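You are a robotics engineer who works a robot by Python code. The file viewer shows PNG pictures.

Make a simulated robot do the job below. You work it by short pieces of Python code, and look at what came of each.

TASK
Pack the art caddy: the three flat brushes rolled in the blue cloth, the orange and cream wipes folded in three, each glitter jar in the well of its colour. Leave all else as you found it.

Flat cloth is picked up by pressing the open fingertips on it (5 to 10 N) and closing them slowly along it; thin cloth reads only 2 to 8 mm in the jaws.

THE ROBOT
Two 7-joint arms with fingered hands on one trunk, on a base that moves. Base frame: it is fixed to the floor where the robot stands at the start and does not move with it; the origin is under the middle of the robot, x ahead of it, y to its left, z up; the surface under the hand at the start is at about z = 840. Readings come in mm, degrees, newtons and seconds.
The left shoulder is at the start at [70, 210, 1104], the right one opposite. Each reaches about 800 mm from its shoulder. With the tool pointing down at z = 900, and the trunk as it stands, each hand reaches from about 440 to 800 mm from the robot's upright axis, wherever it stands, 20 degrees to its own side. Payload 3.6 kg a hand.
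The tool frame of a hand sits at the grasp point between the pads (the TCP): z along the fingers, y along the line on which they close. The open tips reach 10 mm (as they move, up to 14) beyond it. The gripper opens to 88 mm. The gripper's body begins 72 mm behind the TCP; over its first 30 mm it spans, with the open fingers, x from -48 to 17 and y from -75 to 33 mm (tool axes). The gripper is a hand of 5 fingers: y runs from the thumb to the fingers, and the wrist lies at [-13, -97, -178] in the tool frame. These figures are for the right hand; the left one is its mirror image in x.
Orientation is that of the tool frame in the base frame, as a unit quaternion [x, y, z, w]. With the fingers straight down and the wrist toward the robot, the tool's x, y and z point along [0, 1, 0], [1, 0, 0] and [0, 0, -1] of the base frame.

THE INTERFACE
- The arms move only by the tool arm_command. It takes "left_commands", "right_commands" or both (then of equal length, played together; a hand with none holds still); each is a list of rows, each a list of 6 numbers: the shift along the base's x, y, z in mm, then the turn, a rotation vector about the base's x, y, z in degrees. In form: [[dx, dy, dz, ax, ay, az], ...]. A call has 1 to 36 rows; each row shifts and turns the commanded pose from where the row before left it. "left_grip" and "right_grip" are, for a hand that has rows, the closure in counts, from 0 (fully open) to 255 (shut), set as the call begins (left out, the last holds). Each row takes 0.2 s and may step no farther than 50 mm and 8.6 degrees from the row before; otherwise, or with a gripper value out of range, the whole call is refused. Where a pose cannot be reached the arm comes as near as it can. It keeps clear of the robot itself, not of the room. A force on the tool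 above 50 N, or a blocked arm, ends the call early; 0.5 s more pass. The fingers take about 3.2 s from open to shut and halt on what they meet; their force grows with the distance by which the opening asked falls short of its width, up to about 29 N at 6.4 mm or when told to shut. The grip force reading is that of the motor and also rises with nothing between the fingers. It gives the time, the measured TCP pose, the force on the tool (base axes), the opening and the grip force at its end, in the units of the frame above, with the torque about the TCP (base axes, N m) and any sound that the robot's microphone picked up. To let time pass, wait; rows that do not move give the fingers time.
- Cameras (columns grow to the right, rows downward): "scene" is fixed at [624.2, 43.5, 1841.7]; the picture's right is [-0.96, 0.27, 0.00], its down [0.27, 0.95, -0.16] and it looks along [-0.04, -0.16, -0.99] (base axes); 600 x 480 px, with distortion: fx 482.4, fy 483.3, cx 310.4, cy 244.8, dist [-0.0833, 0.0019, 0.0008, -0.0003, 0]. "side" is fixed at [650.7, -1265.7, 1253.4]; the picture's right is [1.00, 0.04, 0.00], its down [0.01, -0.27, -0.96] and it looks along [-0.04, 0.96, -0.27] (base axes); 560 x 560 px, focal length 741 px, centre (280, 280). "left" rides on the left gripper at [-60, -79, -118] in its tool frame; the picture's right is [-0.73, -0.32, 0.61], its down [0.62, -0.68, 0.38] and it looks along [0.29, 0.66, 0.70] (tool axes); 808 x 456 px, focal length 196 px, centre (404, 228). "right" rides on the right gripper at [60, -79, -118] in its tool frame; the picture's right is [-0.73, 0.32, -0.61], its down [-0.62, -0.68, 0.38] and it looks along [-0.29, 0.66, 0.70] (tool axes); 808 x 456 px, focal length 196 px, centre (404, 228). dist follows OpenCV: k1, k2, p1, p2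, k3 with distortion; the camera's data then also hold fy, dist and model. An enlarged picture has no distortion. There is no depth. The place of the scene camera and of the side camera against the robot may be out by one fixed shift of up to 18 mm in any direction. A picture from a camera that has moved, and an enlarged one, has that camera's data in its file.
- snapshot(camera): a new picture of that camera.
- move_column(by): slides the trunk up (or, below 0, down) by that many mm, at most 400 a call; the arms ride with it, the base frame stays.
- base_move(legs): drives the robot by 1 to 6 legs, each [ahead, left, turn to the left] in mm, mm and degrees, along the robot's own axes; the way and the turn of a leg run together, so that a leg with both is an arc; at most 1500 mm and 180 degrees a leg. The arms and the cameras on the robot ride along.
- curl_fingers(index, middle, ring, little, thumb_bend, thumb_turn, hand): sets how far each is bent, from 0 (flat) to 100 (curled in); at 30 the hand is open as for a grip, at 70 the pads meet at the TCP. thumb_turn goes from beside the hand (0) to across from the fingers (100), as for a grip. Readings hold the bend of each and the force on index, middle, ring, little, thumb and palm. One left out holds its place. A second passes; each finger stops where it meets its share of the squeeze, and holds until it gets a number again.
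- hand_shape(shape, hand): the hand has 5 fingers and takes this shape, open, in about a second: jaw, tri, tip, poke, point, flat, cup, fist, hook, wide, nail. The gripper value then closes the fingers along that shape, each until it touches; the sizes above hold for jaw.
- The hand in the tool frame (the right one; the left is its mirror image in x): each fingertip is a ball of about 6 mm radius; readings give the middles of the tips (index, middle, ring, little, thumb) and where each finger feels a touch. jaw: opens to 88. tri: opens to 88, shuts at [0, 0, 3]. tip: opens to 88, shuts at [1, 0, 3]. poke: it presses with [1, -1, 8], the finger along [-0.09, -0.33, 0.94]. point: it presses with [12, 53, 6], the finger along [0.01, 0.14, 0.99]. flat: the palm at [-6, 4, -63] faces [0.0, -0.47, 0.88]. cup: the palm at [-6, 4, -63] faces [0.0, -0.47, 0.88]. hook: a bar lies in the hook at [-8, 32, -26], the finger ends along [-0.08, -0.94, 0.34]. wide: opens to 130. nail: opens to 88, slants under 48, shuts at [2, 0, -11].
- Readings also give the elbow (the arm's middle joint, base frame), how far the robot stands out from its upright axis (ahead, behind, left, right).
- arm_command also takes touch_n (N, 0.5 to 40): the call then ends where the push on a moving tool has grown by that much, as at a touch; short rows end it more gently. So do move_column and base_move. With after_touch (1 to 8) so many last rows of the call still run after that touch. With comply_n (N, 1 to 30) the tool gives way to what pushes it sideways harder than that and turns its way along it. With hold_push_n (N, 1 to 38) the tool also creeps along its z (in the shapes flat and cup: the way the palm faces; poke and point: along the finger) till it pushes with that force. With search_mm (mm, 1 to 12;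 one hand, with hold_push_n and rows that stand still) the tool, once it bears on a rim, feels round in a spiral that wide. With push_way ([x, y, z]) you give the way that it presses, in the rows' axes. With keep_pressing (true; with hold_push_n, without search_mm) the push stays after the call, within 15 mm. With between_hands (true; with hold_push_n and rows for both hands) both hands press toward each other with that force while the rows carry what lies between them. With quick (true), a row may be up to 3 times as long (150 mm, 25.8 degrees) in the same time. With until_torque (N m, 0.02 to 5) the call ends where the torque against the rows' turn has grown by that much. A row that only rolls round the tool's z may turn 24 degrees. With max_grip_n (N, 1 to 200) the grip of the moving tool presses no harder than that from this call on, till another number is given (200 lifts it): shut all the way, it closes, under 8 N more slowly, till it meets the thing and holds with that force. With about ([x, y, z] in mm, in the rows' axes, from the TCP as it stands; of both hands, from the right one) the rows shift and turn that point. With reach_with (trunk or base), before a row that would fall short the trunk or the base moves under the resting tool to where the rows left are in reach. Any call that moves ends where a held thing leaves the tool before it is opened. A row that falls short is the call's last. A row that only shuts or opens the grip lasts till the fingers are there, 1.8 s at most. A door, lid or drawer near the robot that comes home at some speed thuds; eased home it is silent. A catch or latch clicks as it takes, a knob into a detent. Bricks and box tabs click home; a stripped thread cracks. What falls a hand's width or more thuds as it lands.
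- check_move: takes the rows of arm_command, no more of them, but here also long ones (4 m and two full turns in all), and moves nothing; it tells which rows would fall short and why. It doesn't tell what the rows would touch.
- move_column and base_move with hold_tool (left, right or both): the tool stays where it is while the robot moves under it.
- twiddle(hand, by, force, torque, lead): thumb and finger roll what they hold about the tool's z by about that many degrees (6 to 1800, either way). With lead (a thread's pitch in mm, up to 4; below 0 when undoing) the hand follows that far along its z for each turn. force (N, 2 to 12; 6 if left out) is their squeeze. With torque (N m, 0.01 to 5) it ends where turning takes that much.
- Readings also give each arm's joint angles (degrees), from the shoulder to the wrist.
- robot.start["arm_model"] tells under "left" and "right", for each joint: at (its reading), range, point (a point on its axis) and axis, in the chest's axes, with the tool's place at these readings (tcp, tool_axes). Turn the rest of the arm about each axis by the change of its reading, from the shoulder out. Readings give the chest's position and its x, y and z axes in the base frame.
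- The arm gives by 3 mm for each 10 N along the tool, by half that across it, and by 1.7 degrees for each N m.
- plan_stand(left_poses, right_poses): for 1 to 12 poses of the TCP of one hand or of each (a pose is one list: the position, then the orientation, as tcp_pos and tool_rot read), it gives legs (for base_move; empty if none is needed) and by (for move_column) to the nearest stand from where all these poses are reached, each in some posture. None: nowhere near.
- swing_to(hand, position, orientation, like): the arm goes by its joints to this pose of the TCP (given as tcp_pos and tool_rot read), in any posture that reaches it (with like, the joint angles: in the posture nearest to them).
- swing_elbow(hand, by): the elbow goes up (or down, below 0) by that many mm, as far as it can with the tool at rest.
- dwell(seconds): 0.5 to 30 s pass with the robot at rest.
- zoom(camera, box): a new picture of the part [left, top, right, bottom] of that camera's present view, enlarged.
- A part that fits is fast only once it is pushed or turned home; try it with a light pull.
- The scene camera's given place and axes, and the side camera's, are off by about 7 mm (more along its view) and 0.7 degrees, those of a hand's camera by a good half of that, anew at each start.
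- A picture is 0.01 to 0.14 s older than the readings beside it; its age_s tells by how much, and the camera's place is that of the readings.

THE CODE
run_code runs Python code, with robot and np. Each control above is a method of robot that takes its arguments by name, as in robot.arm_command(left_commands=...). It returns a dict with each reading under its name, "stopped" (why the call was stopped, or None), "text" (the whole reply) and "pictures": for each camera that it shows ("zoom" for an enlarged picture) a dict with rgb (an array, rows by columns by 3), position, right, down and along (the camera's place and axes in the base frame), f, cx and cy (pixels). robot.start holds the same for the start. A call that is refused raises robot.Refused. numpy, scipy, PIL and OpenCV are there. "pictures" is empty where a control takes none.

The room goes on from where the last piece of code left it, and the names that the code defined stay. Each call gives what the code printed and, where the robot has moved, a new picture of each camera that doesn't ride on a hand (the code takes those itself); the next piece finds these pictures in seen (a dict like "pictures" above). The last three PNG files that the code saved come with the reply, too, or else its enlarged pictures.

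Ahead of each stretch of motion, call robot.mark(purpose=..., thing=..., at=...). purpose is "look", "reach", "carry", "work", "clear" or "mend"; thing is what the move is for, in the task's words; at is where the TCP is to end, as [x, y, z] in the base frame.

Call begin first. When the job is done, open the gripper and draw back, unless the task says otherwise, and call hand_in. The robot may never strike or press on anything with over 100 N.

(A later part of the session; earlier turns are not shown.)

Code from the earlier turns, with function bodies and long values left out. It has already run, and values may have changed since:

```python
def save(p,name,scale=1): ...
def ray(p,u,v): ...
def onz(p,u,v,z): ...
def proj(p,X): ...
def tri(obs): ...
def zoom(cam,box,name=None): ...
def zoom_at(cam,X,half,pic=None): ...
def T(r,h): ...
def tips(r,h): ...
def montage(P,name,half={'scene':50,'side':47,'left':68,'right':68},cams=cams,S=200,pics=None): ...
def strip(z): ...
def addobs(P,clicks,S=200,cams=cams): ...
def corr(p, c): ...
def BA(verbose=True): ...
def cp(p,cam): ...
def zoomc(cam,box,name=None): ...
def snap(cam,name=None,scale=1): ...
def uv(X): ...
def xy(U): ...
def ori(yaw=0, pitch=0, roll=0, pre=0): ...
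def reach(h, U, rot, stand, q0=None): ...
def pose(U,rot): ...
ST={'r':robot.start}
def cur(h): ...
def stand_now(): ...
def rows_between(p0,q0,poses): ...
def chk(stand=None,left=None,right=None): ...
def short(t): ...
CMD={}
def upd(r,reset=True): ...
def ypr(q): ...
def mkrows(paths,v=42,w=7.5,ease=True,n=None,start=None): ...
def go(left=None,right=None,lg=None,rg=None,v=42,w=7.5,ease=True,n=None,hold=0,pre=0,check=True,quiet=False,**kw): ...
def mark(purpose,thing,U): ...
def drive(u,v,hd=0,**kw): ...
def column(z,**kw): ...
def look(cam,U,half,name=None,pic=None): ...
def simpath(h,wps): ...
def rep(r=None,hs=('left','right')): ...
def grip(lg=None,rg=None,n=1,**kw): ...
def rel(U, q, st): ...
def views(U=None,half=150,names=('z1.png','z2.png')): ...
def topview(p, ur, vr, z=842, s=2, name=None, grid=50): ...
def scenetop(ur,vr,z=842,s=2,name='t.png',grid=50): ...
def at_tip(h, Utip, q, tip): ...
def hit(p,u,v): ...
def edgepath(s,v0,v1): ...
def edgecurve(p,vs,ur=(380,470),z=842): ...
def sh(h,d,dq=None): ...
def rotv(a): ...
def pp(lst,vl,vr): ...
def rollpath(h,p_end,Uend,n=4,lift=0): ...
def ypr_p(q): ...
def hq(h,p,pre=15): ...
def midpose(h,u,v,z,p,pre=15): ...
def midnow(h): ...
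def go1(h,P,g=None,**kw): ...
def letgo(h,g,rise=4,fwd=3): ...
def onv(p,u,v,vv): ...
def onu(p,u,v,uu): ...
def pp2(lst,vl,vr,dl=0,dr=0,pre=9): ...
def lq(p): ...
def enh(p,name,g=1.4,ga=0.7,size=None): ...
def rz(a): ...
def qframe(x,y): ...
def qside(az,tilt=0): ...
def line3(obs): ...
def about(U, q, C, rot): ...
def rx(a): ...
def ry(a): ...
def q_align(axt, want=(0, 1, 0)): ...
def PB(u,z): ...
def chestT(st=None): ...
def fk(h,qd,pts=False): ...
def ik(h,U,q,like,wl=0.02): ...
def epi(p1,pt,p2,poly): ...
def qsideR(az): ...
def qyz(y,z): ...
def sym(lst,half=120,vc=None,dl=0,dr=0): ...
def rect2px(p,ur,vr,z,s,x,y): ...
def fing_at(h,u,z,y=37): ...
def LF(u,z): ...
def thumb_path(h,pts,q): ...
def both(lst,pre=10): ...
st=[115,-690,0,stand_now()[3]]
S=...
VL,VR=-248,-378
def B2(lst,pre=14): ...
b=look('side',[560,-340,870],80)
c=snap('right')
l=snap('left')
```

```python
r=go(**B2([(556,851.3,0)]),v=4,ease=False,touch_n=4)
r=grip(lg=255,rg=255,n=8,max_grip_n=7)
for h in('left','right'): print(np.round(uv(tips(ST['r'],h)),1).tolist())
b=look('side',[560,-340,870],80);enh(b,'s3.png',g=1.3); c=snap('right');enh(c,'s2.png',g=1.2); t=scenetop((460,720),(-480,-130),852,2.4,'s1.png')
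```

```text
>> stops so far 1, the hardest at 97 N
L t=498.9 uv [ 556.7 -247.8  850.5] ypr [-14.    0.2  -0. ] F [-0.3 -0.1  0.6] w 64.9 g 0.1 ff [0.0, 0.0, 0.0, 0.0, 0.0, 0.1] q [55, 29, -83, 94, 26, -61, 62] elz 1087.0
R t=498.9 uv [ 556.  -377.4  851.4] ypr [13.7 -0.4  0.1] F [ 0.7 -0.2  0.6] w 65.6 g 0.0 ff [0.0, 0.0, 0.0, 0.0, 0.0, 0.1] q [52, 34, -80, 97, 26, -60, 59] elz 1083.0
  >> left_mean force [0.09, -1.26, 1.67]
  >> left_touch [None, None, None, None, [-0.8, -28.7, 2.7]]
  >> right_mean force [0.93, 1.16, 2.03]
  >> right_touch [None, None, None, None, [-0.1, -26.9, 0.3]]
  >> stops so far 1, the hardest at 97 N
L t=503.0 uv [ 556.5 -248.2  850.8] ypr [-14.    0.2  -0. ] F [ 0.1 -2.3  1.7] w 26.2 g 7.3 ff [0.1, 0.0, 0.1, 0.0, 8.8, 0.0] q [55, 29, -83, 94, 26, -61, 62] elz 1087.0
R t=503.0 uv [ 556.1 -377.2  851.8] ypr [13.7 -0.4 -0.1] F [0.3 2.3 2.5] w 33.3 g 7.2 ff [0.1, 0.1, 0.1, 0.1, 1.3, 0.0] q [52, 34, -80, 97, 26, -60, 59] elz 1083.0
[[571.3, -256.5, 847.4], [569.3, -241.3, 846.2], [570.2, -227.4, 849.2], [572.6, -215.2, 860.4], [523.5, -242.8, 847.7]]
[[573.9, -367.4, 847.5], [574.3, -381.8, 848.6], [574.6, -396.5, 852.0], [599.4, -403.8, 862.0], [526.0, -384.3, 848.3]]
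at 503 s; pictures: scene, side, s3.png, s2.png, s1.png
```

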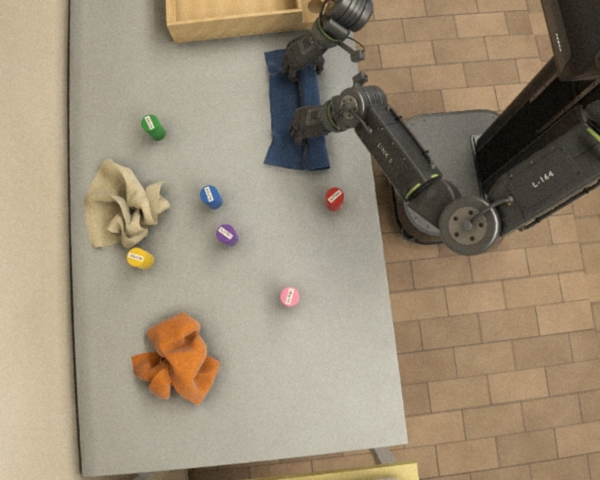

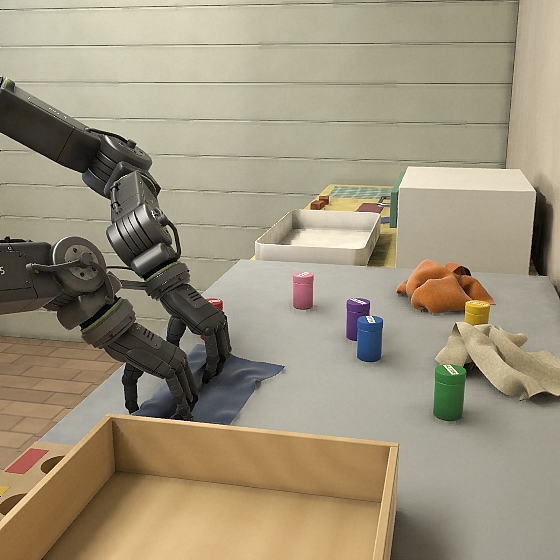

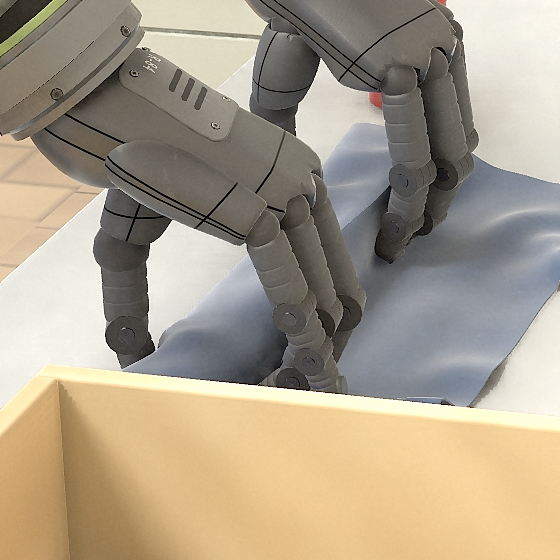

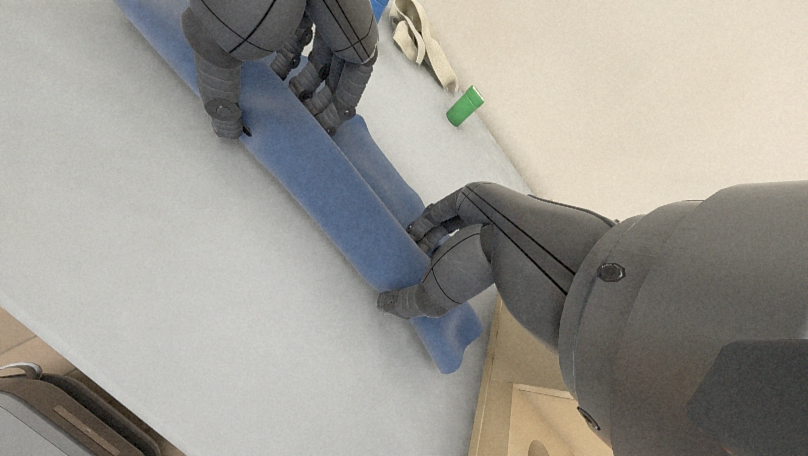

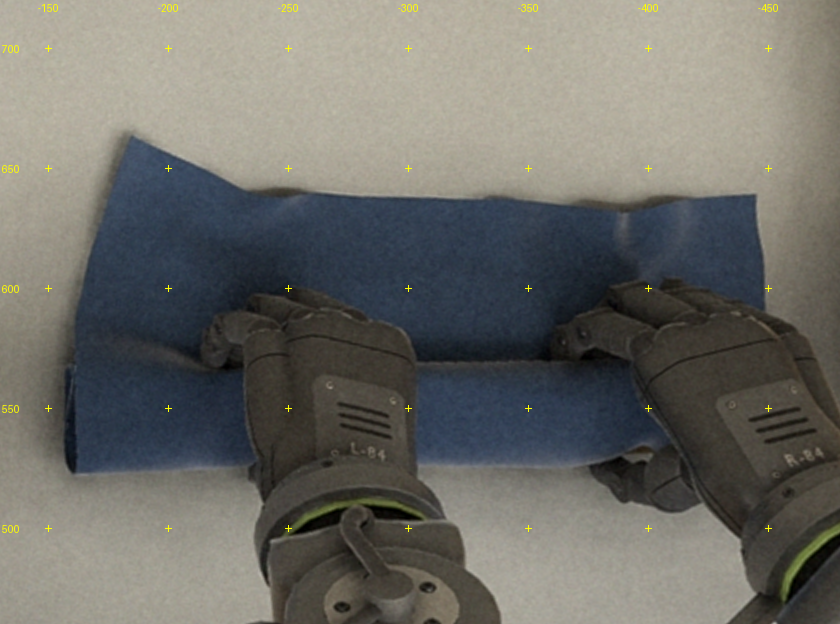

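```python
c=zoomc('right',[190,85,320,175]);enh(c,'s2.png',g=1.4); l=look('left',[530,-250,848],60);enh(l,'s1.png',g=1.4); l2=look('left',[530,-385,848],60);enh(l2,'s3.png',g=1.4)
```

```text
at 503 s; pictures: s2.png, s1.png, s3.png
```

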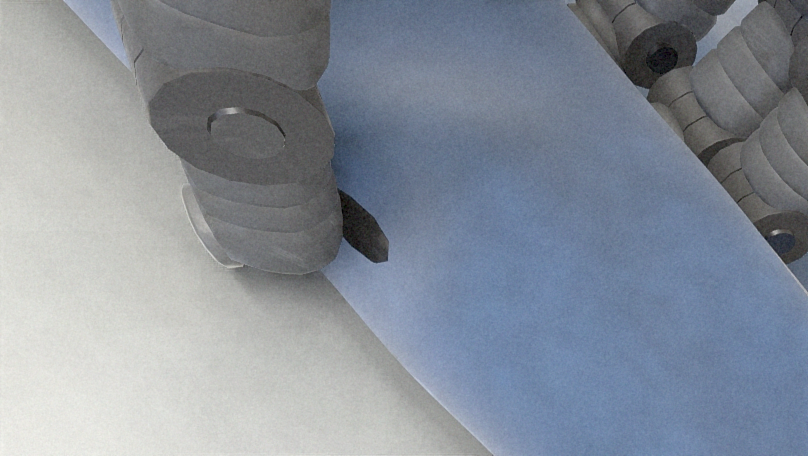

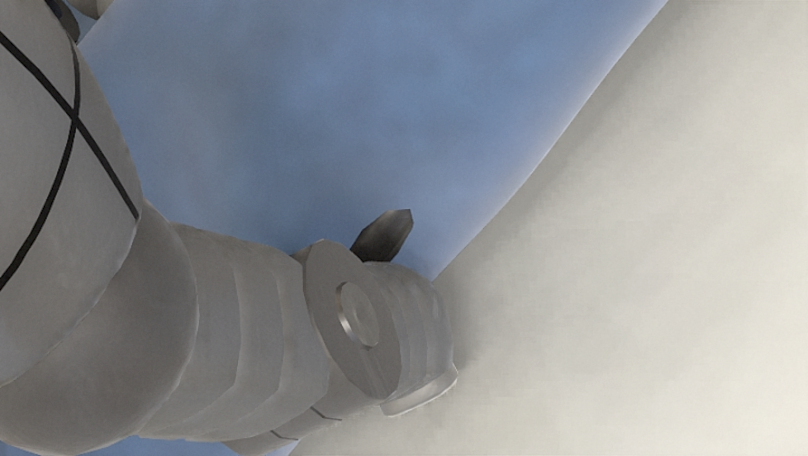

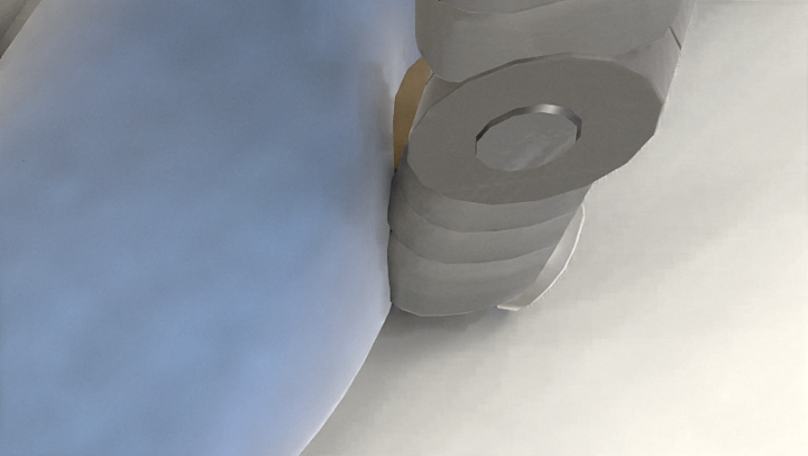

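```python
r=grip(lg=255,rg=255,n=3,max_grip_n=3.5)
for h in('left','right'): print(np.round(uv(tips(ST['r'],h)),1).tolist())
c=zoomc('right',[190,85,320,175]);enh(c,'s2.png',g=1.4); l2=look('left',[530,-385,848],60);enh(l2,'s3.png',g=1.4); c2=look('right',[530,-385,848],60);enh(c2,'s1.png',g=1.4)
```

```text
>> left_mean force [0.0, -1.5, 2.25]
  >> left_touch [None, None, None, None, [-1.2, -30.0, 3.0]]
  >> right_mean force [0.86, 1.51, 2.32]
  >> right_touch [None, None, None, None, [-0.5, -26.5, 0.0]]
  >> stops so far 1, the hardest at 97 N
L t=504.2 uv [ 556.8 -247.9  850.9] ypr [-14.    0.2  -0. ] F [ 0.8 -1.4  2.3] w 26.5 g 3.9 ff [0.0, 0.0, 0.0, 0.0, 6.9, 0.0] q [55, 29, -83, 94, 26, -61, 62] elz 1087.0
R t=504.2 uv [ 556.1 -377.2  851.9] ypr [13.7 -0.4  0.1] F [-0.   1.7  2.7] w 33.3 g 3.6 ff [0.0, 0.0, 0.0, 0.1, 1.1, 0.0] q [52, 34, -80, 97, 26, -60, 59] elz 1083.0
[[570.0, -256.9, 846.2], [569.7, -242.1, 845.6], [569.4, -227.3, 849.7], [572.8, -214.9, 860.5], [523.4, -241.2, 849.3]]
[[573.9, -367.4, 847.6], [573.8, -382.1, 848.4], [574.6, -396.5, 852.1], [599.4, -403.8, 862.0], [526.0, -384.3, 848.4]]
at 504 s; pictures: scene, side, s2.png, s3.png, s1.png
```

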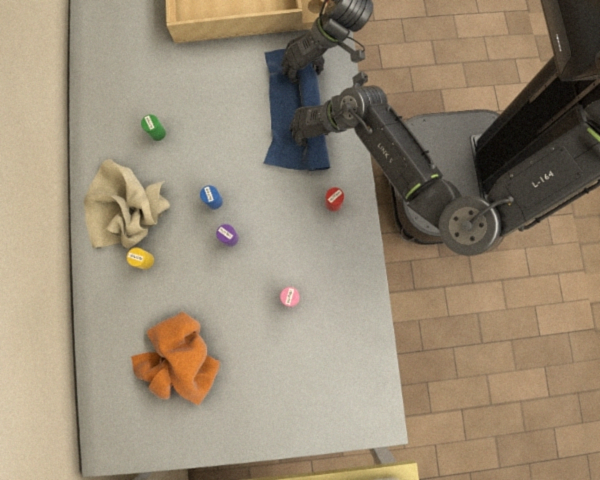

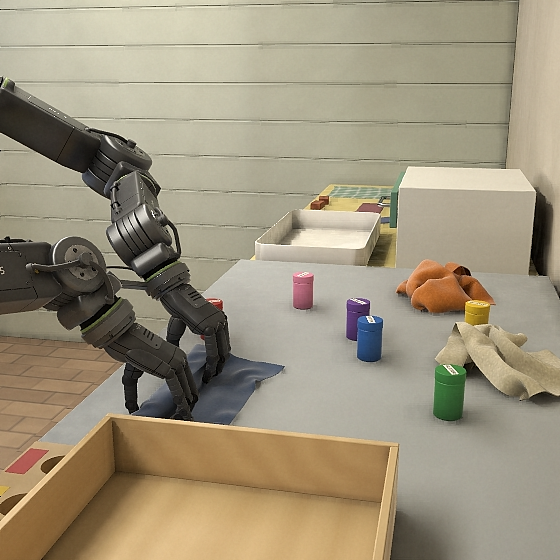

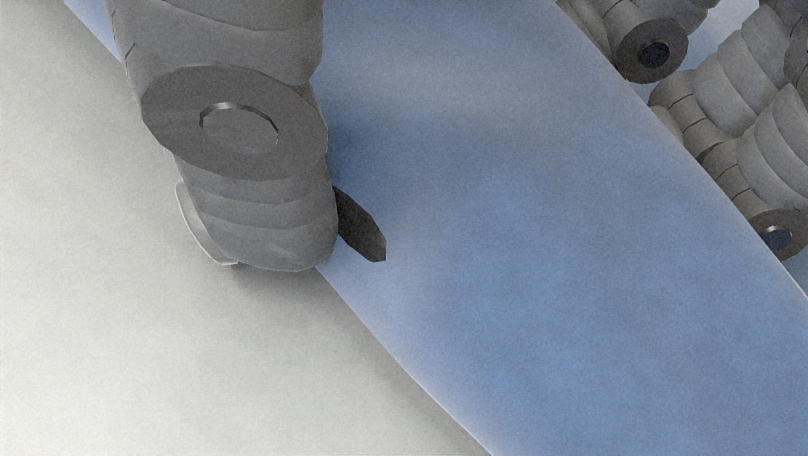

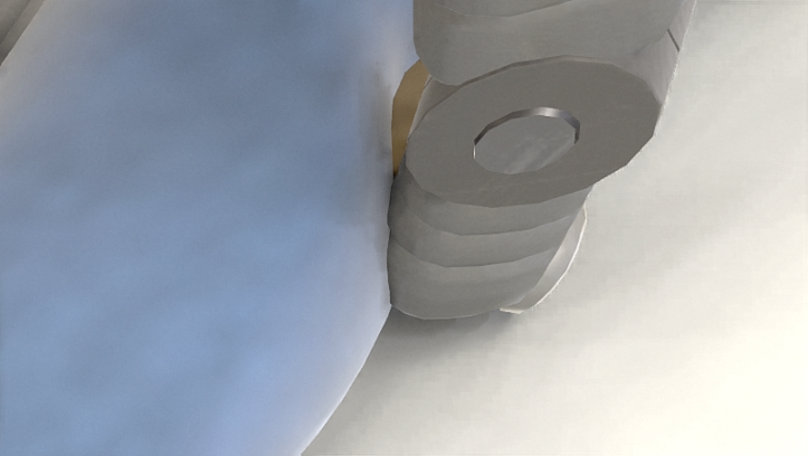

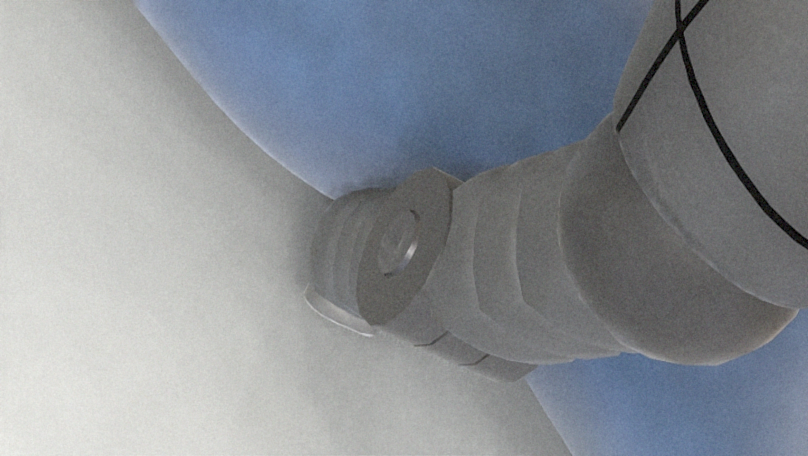

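```python
mark('carry','blue cloth roll with the three flat brushes into the caddy',[775,-760,860])
r=go(left=[sh('left',[0,0,25]),sh('left',[8,0,140])],right=[sh('right',[0,0,25]),sh('right',[8,0,139])],lg=255,rg=255,max_grip_n=4.5,v=16,hold=2)
for h in('left','right'): print(np.round(uv(tips(ST['r'],h)),1).tolist())
b=look('side',[565,-340,960],80);enh(b,'s3.png',g=1.4); c=snap('right');enh(c,'s2.png',g=1.2); l=snap('left');enh(l,'s1.png',g=1.2)
```

```text
>> left_mean force [-0.21, -0.54, -1.21]
  >> left_touch [None, None, None, None, [-0.7, -29.4, 3.3]]
  >> right_mean force [-0.15, 0.45, -0.64]
  >> right_touch [None, None, None, None, [-0.7, -26.3, 1.2]]
  >> stops so far 1, the hardest at 97 N
L t=506.8 uv [ 565.  -248.4  990.1] ypr [-14.    0.2  -0. ] F [-0.5 -0.2 -1.1] w 25.8 g 4.3 ff [0.0, 0.1, 0.0, 0.1, 7.8, 0.0] q [73, 33, -83, 105, 44, -72, 62] elz 1169.0
R t=506.8 uv [ 564.2 -377.9  990. ] ypr [13.7 -0.4 -0.1] F [ 0.4  0.2 -0.4] w 32.6 g 2.8 ff [0.1, 0.1, 0.0, 0.0, 1.2, 0.0] q [69, 37, -78, 108, 42, -73, 58] elz 1157.0
[[578.2, -257.3, 985.4], [577.9, -242.5, 984.8], [577.0, -227.6, 987.6], [579.4, -215.9, 999.6], [530.5, -241.7, 987.2]]
[[582.1, -368.1, 985.7], [581.9, -382.8, 986.5], [581.7, -397.9, 989.6], [607.6, -404.4, 1000.2], [532.9, -384.4, 988.3]]
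at 508 s; pictures: scene, side, s3.png, s2.png, s1.png
```

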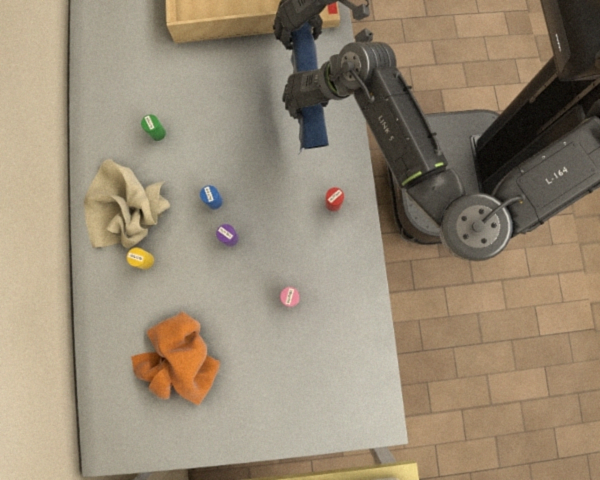

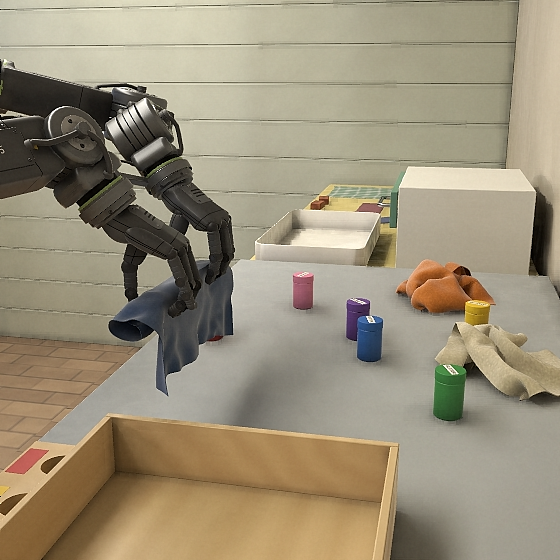

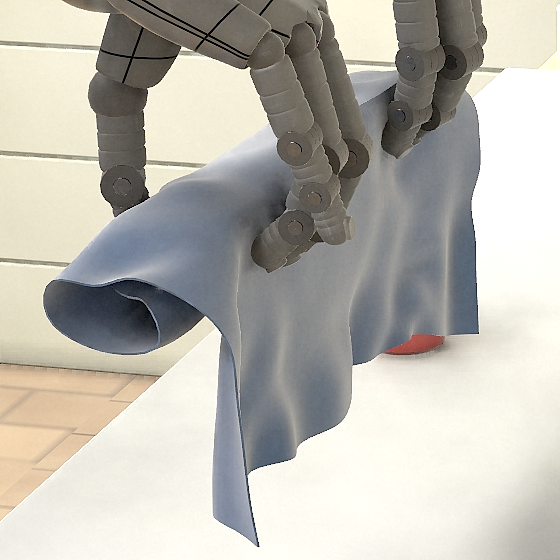

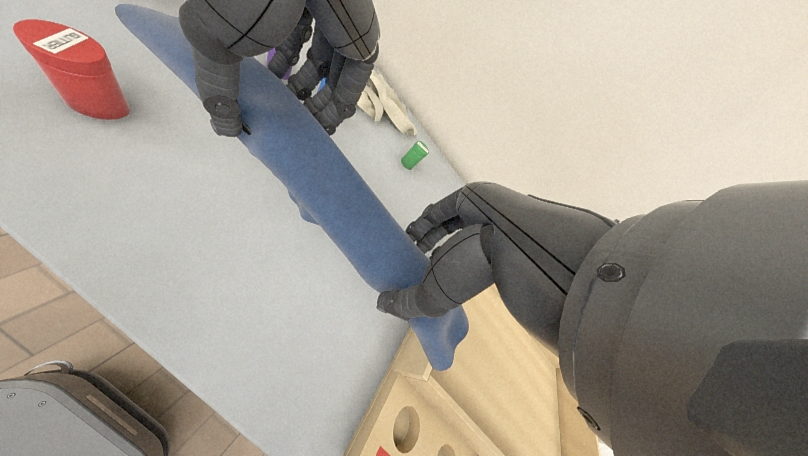

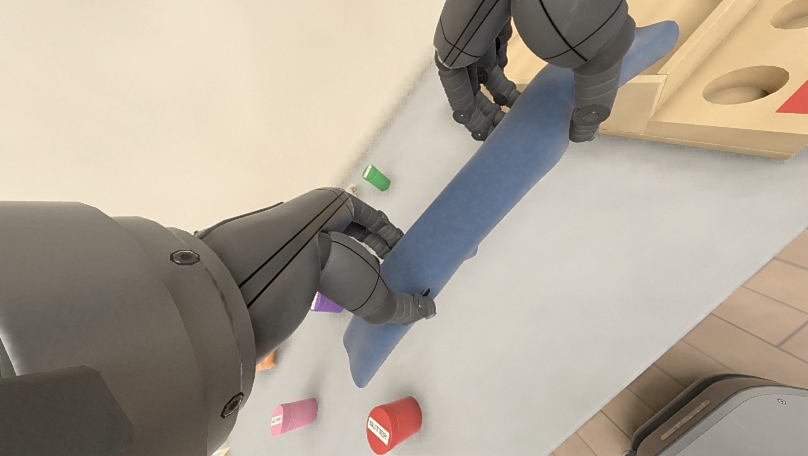

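```python
print('tail corner',onv(b,258,547,-450))
r=go(left=[sh('left',[5,0,28])],right=[sh('right',[5,0,28])],v=16,quiet=True)
drive(112,-680,0)
b=look('side',[690,-760,930],190);enh(b,'s3.png',g=1.1); c=snap('right');enh(c,'s2.png',g=1.2); l=snap('left');enh(l,'s1.png',g=1.2)
```

```text
tail corner [ 595.6 -450.   913.5]
stand [ 112.2 -683.4   -0.3 1246.3]
  >> left_touch [None, None, None, None, [-0.9, -30.5, 3.3]]
  >> right_touch [None, None, None, None, [0.2, -26.8, 1.4]]
  >> stops so far 1, the hardest at 97 N
L t=511.6 uv [ 661.2 -633.2 1017.8] ypr [-14.2   0.2  -0.1] F [-0.1 -0.8 -0.5] w 25.8 g 4.3 ff [0.0, 0.0, 0.0, 0.1, 7.8, 0.1] q [80, 33, -87, 105, 49, -71, 63] elz 1202.0
R t=511.6 uv [ 660.4 -762.6 1018.6] ypr [13.6 -0.4 -0.3] F [ 0.  -0.1 -0.3] w 32.6 g 2.9 ff [0.1, 0.1, 0.1, 0.0, 1.2, 0.0] q [78, 38, -84, 108, 48, -71, 60] elz 1194.0
at 512 s; pictures: scene, side, s3.png, s2.png, s1.png
```

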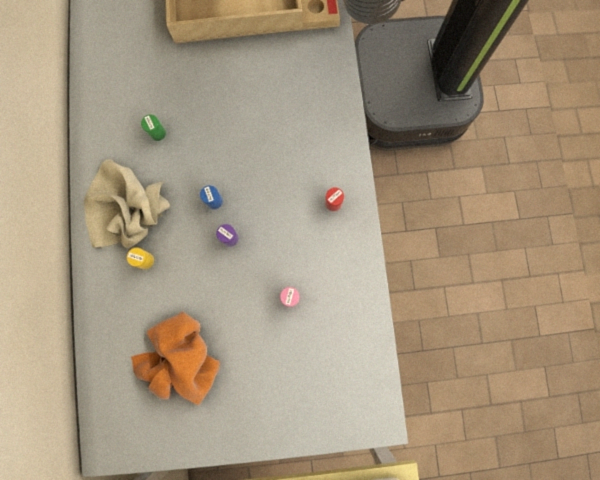

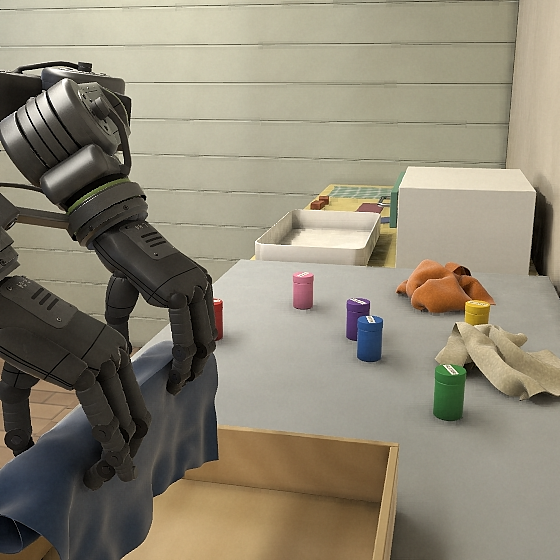

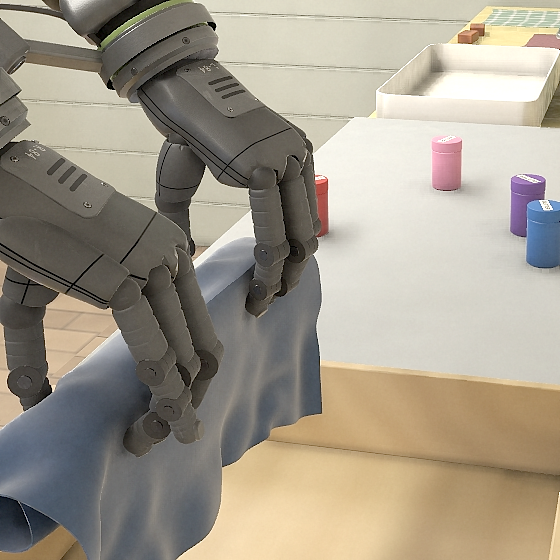

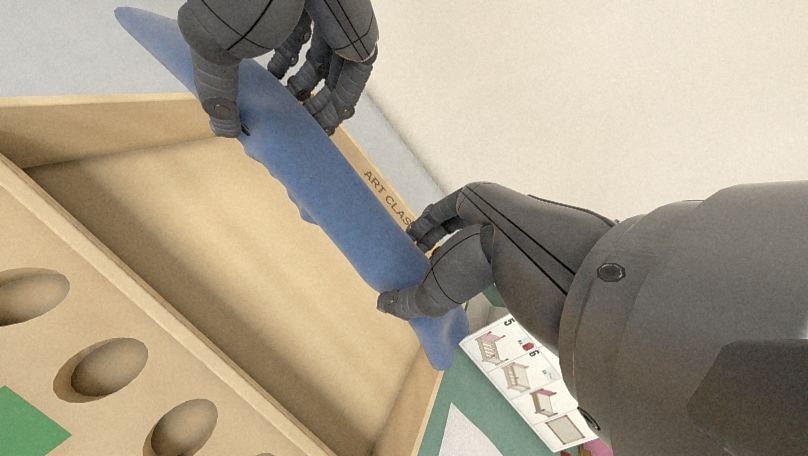

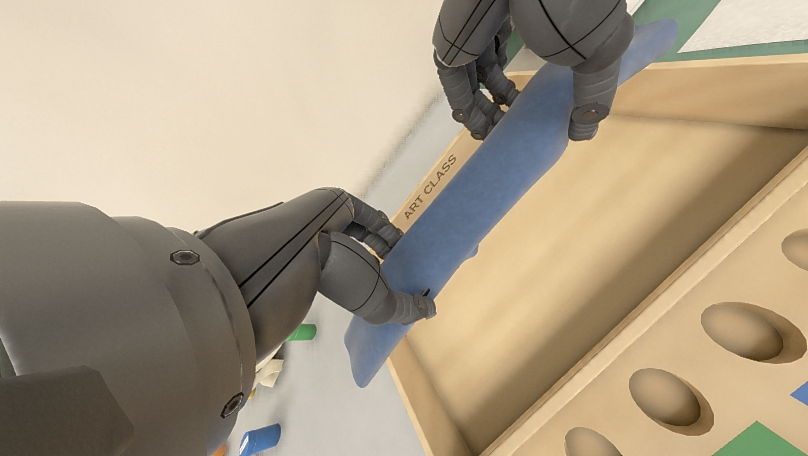

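```python
VL,VR=CMD['left'][0][1],CMD['right'][0][1]
def B2(lst,pre=14): return dict(left=[(np.array([u+0.5,VL,z],float),ori(-pre-0.2,p)) for u,z,p in lst],right=[(np.array([u,VR,z],float),ori(pre-0.3,p)) for u,z,p in lst])
r=go(**B2([(642,960,4),(645,930,6),(672,912,6),(708,892,4),(742,876,0)]),v=14,w=4,hold=1)
b=look('side',[730,-700,880],130);enh(b,'s3.png',g=1.1); c=snap('right');enh(c,'s2.png',g=1.2); l=snap('left');enh(l,'s1.png',g=1.2)
```

```text
>> left_touch [None, None, None, None, [-1.0, -30.2, 2.8]]
  >> right_touch [None, None, None, None, [-0.5, -26.6, 1.0]]
  >> stops so far 1, the hardest at 97 N
L t=517.1 uv [ 742.1 -635.   875.6] ypr [-14.    0.    0.2] F [ 0.1 -2.3 -0.5] w 25.8 g 4.3 ff [0.1, 0.1, 0.0, 0.0, 7.7, 0.0] q [69, 21, -92, 72, 43, -49, 54] elz 1139.0
R t=517.1 uv [ 742.3 -764.7  875.4] ypr [13.6 -0.   0.2] F [-0.5  1.5  0.2] w 32.6 g 2.9 ff [0.0, 0.0, 0.0, 0.0, 1.3, 0.0] q [66, 25, -87, 73, 43, -49, 50] elz 1131.0
at 517 s; pictures: scene, side, s3.png, s2.png, s1.png
```

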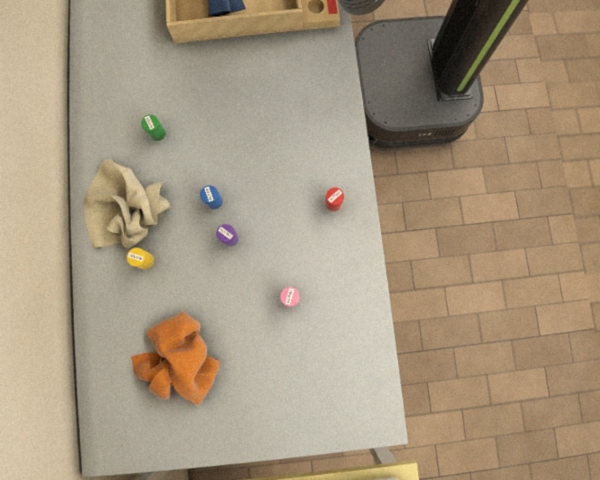

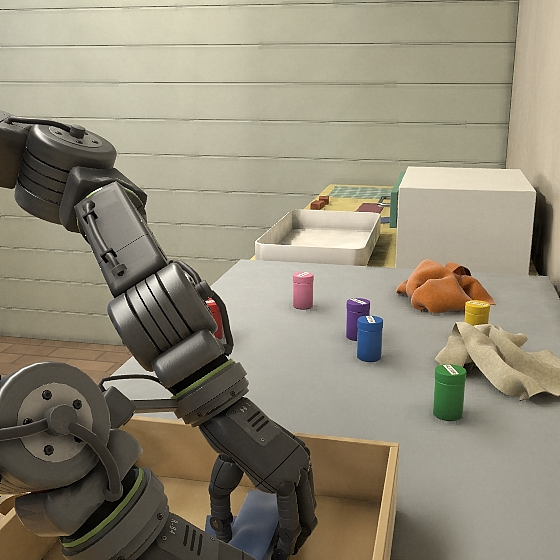

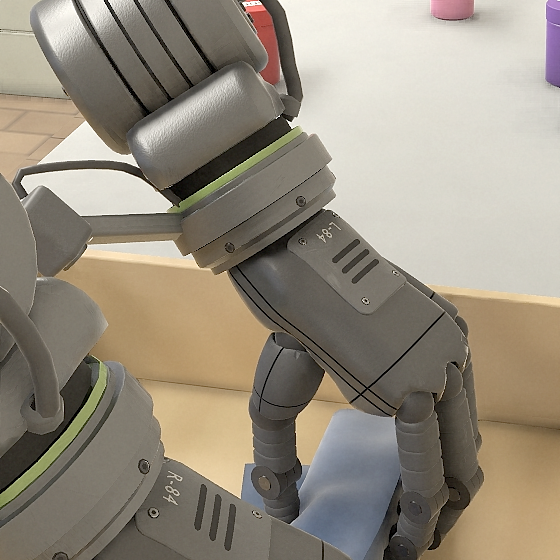

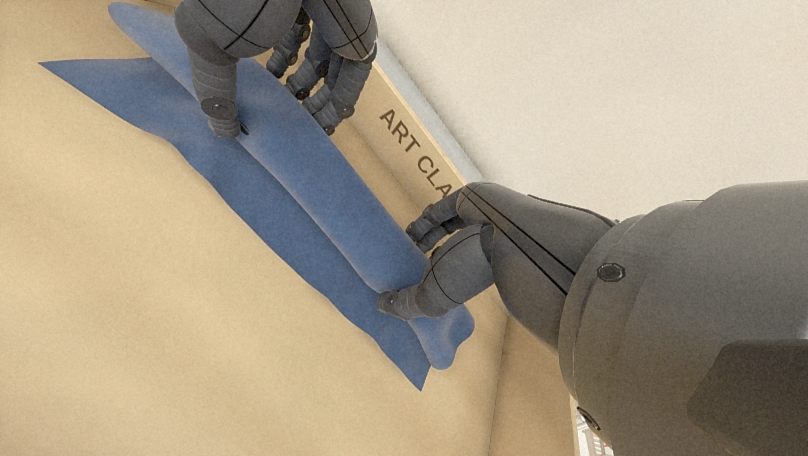

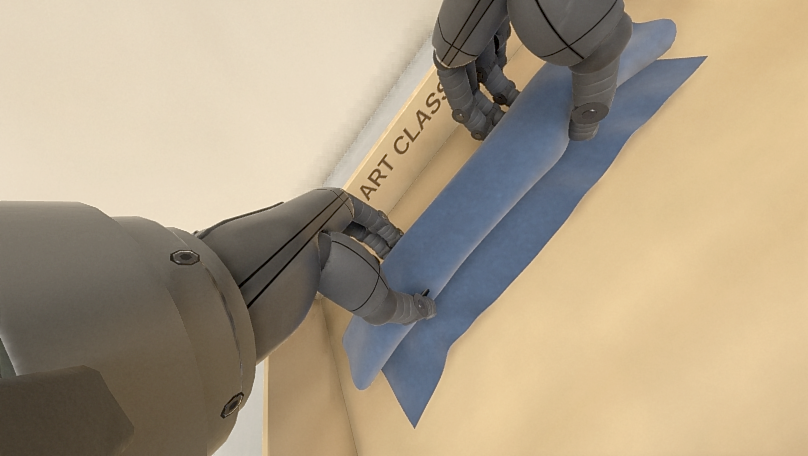

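```python
for n,obs in dict(cl=[(c,39,63),(l,414,428)],cr=[(c,421,391),(l,707,56)]).items():
    X,e=tri(obs);print(n,uv(X),np.round(e,1))
for pt in [(175,143),(240,215),(300,275),(370,335)]: print('edge',uv(onz(c,*pt,849)))
print('far wall top',[uv(onz(l,*p,913)) for p in [(345,187),(390,128),(432,70)]],[uv(onz(c,*p,913)) for p in [(378,62),(420,125),(455,178)]])
print('far wall foot',[uv(onz(l,*p,847)) for p in [(410,195),(445,145)]],[uv(onz(c,*p,847)) for p in [(360,150),(405,200)]])
for h in('left','right'): print(np.round(uv(tips(ST['r'],h)),1).tolist())
```

```text
cl [ 671.2 -564.4  851.2] [0.1 0.1]
cr [ 693.5 -839.1  855. ] [0.2 0.2]
edge [ 690.9 -614.6  849. ]
edge [ 689.4 -668.7  849. ]
edge [ 690.5 -720.4  849. ]
edge [ 696.6 -784.8  849. ]
far wall top [array([ 829.8, -648.2,  913. ]), array([ 827.8, -716. ,  913. ]), array([ 829.5, -776.4,  913. ])] [array([ 837.8, -617.9,  913. ]), array([ 828.8, -684.3,  913. ]), array([ 820.4, -741. ,  913. ])]
far wall foot [array([ 826.2, -682.1,  847. ]), array([ 832.9, -750.6,  847. ])] [array([ 819.9, -655.5,  847. ]), array([ 825.8, -728.3,  847. ])]
[[755.3, -644.0, 870.9], [755.0, -629.2, 870.3], [754.1, -614.2, 873.2], [756.5, -602.6, 885.2], [708.5, -629.1, 873.3]]
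[[760.1, -755.0, 871.0], [759.9, -769.7, 871.8], [759.7, -784.8, 874.8], [785.6, -791.4, 885.2], [710.9, -771.2, 873.9]]
at 517 s; pictures: none, as the robot has not moved
```

```python
tt={h:np.array(ST['r'][h+'_fingertips'][4],float) for h in('left','right')}
tv={h:uv(tips(ST['r'],h))[4][1] for h in('left','right')}
def BT(lst): return {h:[at_tip(h,[u-(1.2 if h=='left' else -1.2),tv[h],z],ori(-14 if h=='left' else 13.6,p),tt[h]) for u,z,p in lst] for h in('left','right')}
r=go(**BT([(724,868,-16),(738,859,-29)]),v=10,w=5,touch_n=8)
r=go(**BT([(738,853,-29)]),v=2,ease=False,touch_n=3)
for h in('left','right'): print(np.round(uv(tips(ST['r'],h)),1).tolist())
c=snap('right');enh(c,'s2.png',g=1.2); l=snap('left');enh(l,'s1.png',g=1.2)
```

```text
>> left_touch [None, None, None, None, [-0.6, -29.8, 2.5]]
  >> right_touch [None, None, None, None, [-0.5, -28.0, 1.0]]
  >> stops so far 1, the hardest at 97 N
L t=519.4 uv [ 763.7 -635.5  877.1] ypr [-14.1 -29.    0.3] F [-0.4 -1.6 -0.7] w 25.8 g 4.3 ff [0.0, 0.0, 0.0, 0.0, 7.8, 0.1] q [53, 25, -82, 78, -11, -40, 84] elz 1076.0
R t=519.4 uv [ 765.5 -767.6  875.4] ypr [ 13.8 -28.8  -0.1] F [ 0.1  1.2 -0.9] w 32.6 g 4.9 ff [0.0, 0.1, 0.0, 0.1, 1.5, 0.0] q [50, 28, -76, 78, -10, -35, 79] elz 1068.0
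STOPPED: stopped in row 3 (right hand): the force on the tool changed by as much as was asked; the commanded pose now lies on the row's line, as far along as the tool got
  >> left_touch [None, None, None, None, [-1.5, -29.8, 3.0]]
  >> right_touch [None, None, None, None, [-0.1, -27.0, 0.8]]
  >> stops so far 1, the hardest at 97 N
L t=520.5 uv [ 764.  -636.1  875.5] ypr [-13.9 -28.9   0.3] F [-0.4 -0.2 -0.6] w 25.8 g 4.7 ff [0.1, 0.1, 0.0, 0.0, 7.7, 0.0] q [53, 25, -82, 77, -12, -39, 84] elz 1075.0
R t=520.5 uv [ 765.7 -767.8  874.6] ypr [ 13.6 -28.8  -0. ] F [ 0.2  0.1 -0.8] w 32.0 g 4.3 ff [0.1, 0.1, 0.0, 0.0, 1.7, 0.0] q [49, 28, -76, 78, -10, -35, 78] elz 1068.0
[[777.7, -645.1, 878.6], [778.0, -630.4, 876.3], [775.4, -615.6, 877.7], [773.0, -602.3, 886.9], [735.6, -631.5, 857.0]]
[[781.4, -758.9, 879.3], [782.8, -773.1, 879.6], [782.7, -788.2, 880.5], [800.1, -796.6, 900.6], [740.9, -773.3, 857.1]]
at 520 s; pictures: scene, side, s2.png, s1.png
```

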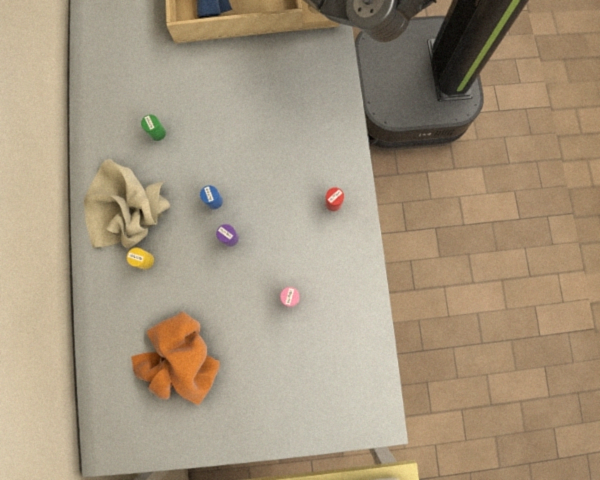

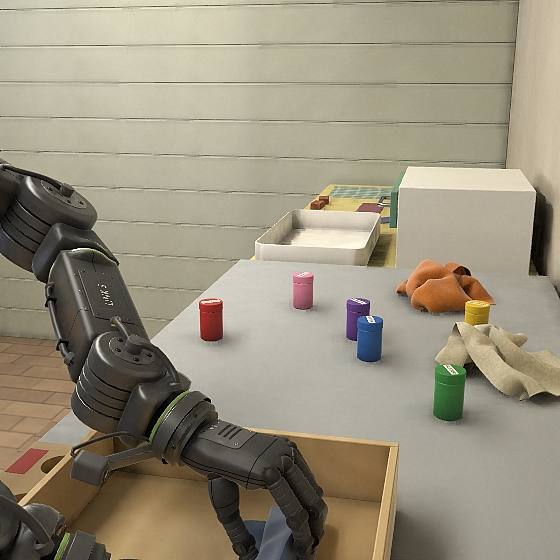

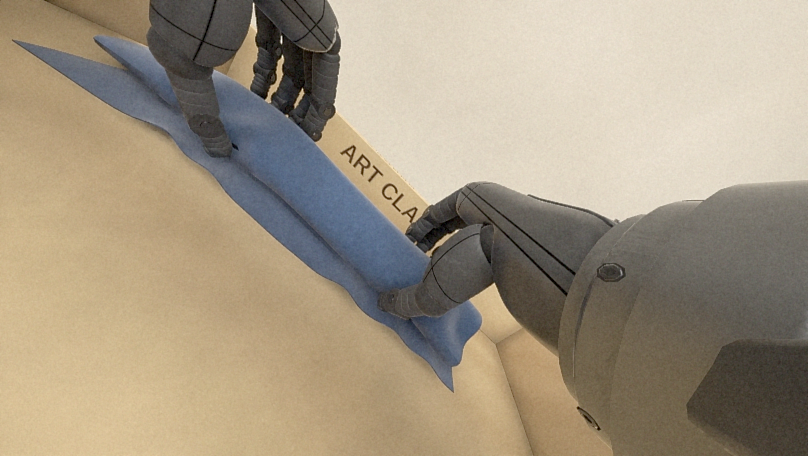

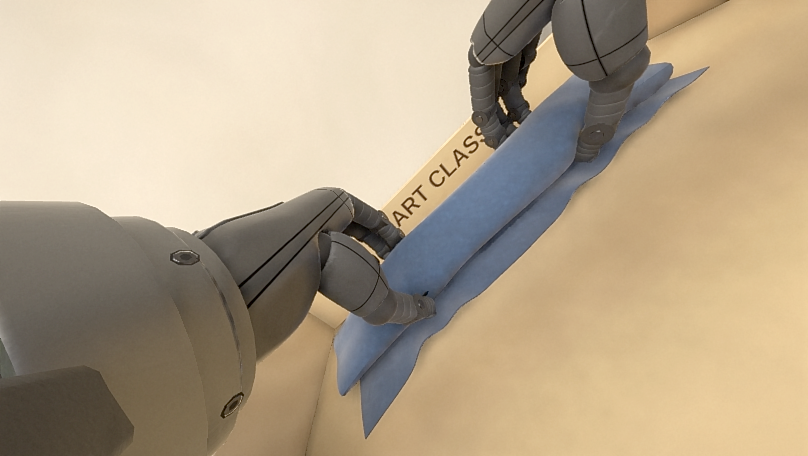

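```python
r=go(**BT([(738,855.5,-22),(738,855.8,-12),(738,856.3,-3)]),v=8,w=4,hold=1)
for h in('left','right'): print(np.round(uv(tips(ST['r'],h)),1).tolist())
c=snap('right');enh(c,'s2.png',g=1.2); l=snap('left');enh(l,'s1.png',g=1.2); a=zoomc('scene',[165,0,265,45],'s3.png')
```

```text
>> left_touch [None, None, None, None, [-0.5, -29.4, 3.0]]
  >> right_touch [None, None, None, None, [0.1, -27.2, -0.9]]
  >> stops so far 1, the hardest at 97 N
L t=523.1 uv [ 770.7 -633.9  861.3] ypr [-14.2  -3.3  -0.2] F [-0.3  1.1 -0.3] w 25.8 g 4.1 ff [0.0, 0.0, 0.0, 0.1, 8.2, 0.0] q [68, 17, -94, 62, 43, -41, 53] elz 1134.0
R t=523.1 uv [ 770.7 -765.   860.4] ypr [13.6 -3.2  0.3] F [-0.1 -0.8  3. ] w 31.6 g 4.9 ff [0.1, 0.1, 0.0, 0.0, 3.7, 0.0] q [66, 21, -89, 63, 43, -41, 48] elz 1125.0
[[784.2, -643.0, 857.5], [783.9, -628.2, 856.6], [782.6, -613.6, 860.4], [784.7, -601.3, 871.0], [737.2, -628.4, 857.4]]
[[786.8, -756.7, 857.9], [787.5, -770.0, 859.0], [787.9, -785.7, 859.9], [813.5, -791.9, 872.1], [740.3, -770.3, 855.7]]
at 523 s; pictures: scene, side, s2.png, s1.png, s3.png
```

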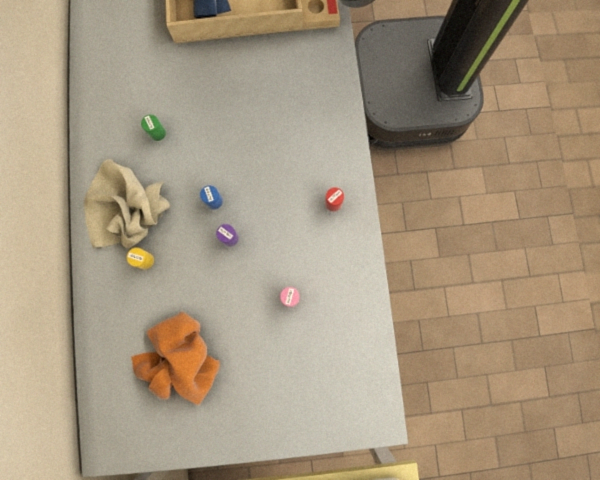

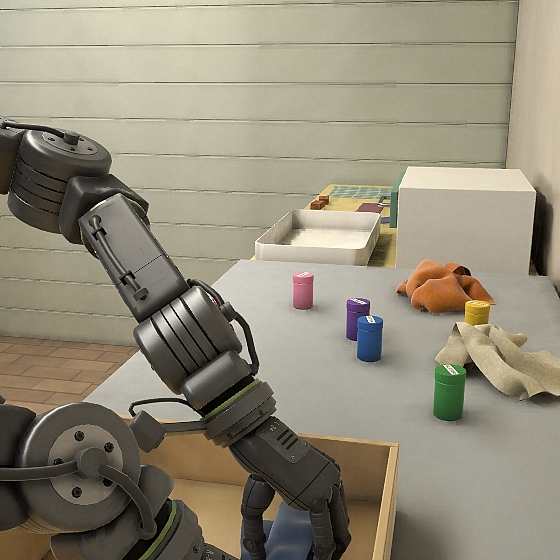

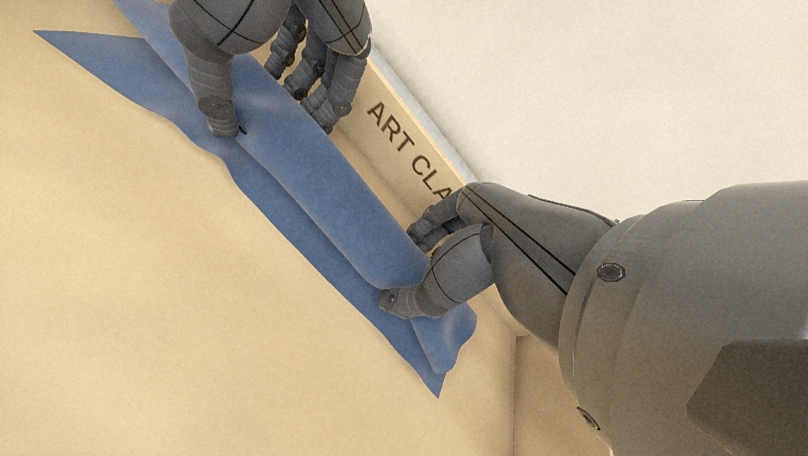

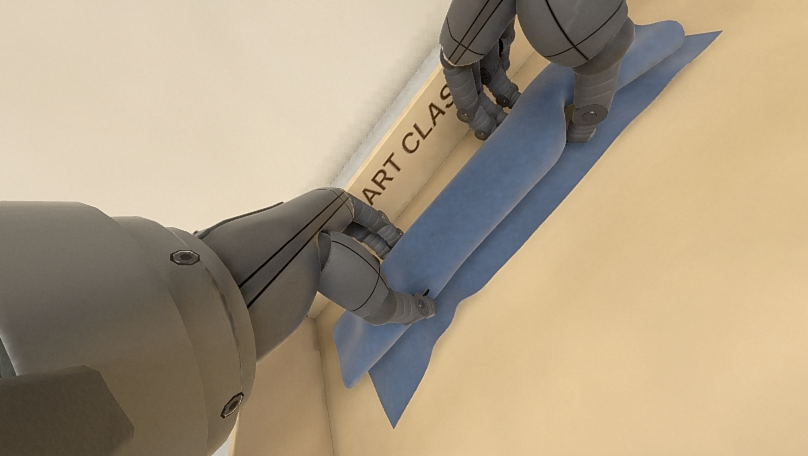

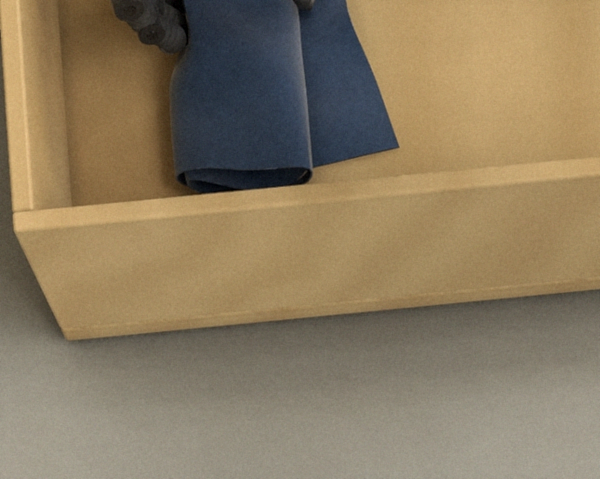

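```python
mark('clear','blue cloth roll',[740,-765,960])
r=go(left=[sh('left',[-2,0,2.5])],right=[sh('right',[-2,0,3.5])],n=1,quiet=True)
r=grip(lg=112,rg=112,n=2)
r=go(left=[sh('left',[-3,0,30]),(np.array([735,-625,965.]),ori(-14,-5))],right=[sh('right',[-3,0,30]),(np.array([735,-775,965.]),ori(14,-5))],v=25,hold=2)
c=snap('right');enh(c,'s2.png',g=1.2); l=snap('left');enh(l,'s1.png',g=1.2); b=zoomc('side',[190,420,400,560]);enh(b,'s3.png',g=1.2)
```

```text
>> left_mean force [0.17, 1.17, -0.6]
  >> right_mean force [0.36, -0.96, -0.33]
  >> stops so far 1, the hardest at 97 N
L t=525.1 uv [ 769.1 -634.7  862.9] ypr [-14.2  -3.2  -0.1] F [-0.3  0.8 -0.8] w 49.0 g 0.1 ff [0.1, 0.0, 0.0, 0.1, 0.0, 0.0] q [69, 18, -94, 63, 43, -41, 53] elz 1135.0
R t=525.1 uv [ 768.8 -764.2  862.9] ypr [13.7 -3.2  0.3] F [ 0.7 -0.3 -0.2] w 50.0 g 0.1 ff [0.0, 0.1, 0.1, 0.1, 0.1, 0.0] q [66, 21, -89, 65, 42, -42, 49] elz 1126.0
  >> left_mean force [-0.24, 0.21, -0.7]
  >> right_mean force [-0.03, -0.24, -0.26]
  >> stops so far 1, the hardest at 97 N
L t=526.9 uv [ 735.4 -624.9  964.8] ypr [-14.2  -5.1  -0.4] F [ 0.1  0.3 -1.1] w 49.0 g 0.0 ff [0.1, 0.0, 0.0, 0.0, 0.1, 0.0] q [77, 29, -91, 88, 44, -55, 59] elz 1182.0
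R t=526.9 uv [ 735.  -774.2  965.2] ypr [14.1 -5.1  0.4] F [ 0.6 -0.1 -0.6] w 50.0 g 0.1 ff [0.1, 0.0, 0.0, 0.1, 0.1, 0.0] q [74, 33, -86, 89, 43, -55, 54] elz 1171.0
at 527 s; pictures: scene, side, s2.png, s1.png, s3.png
```

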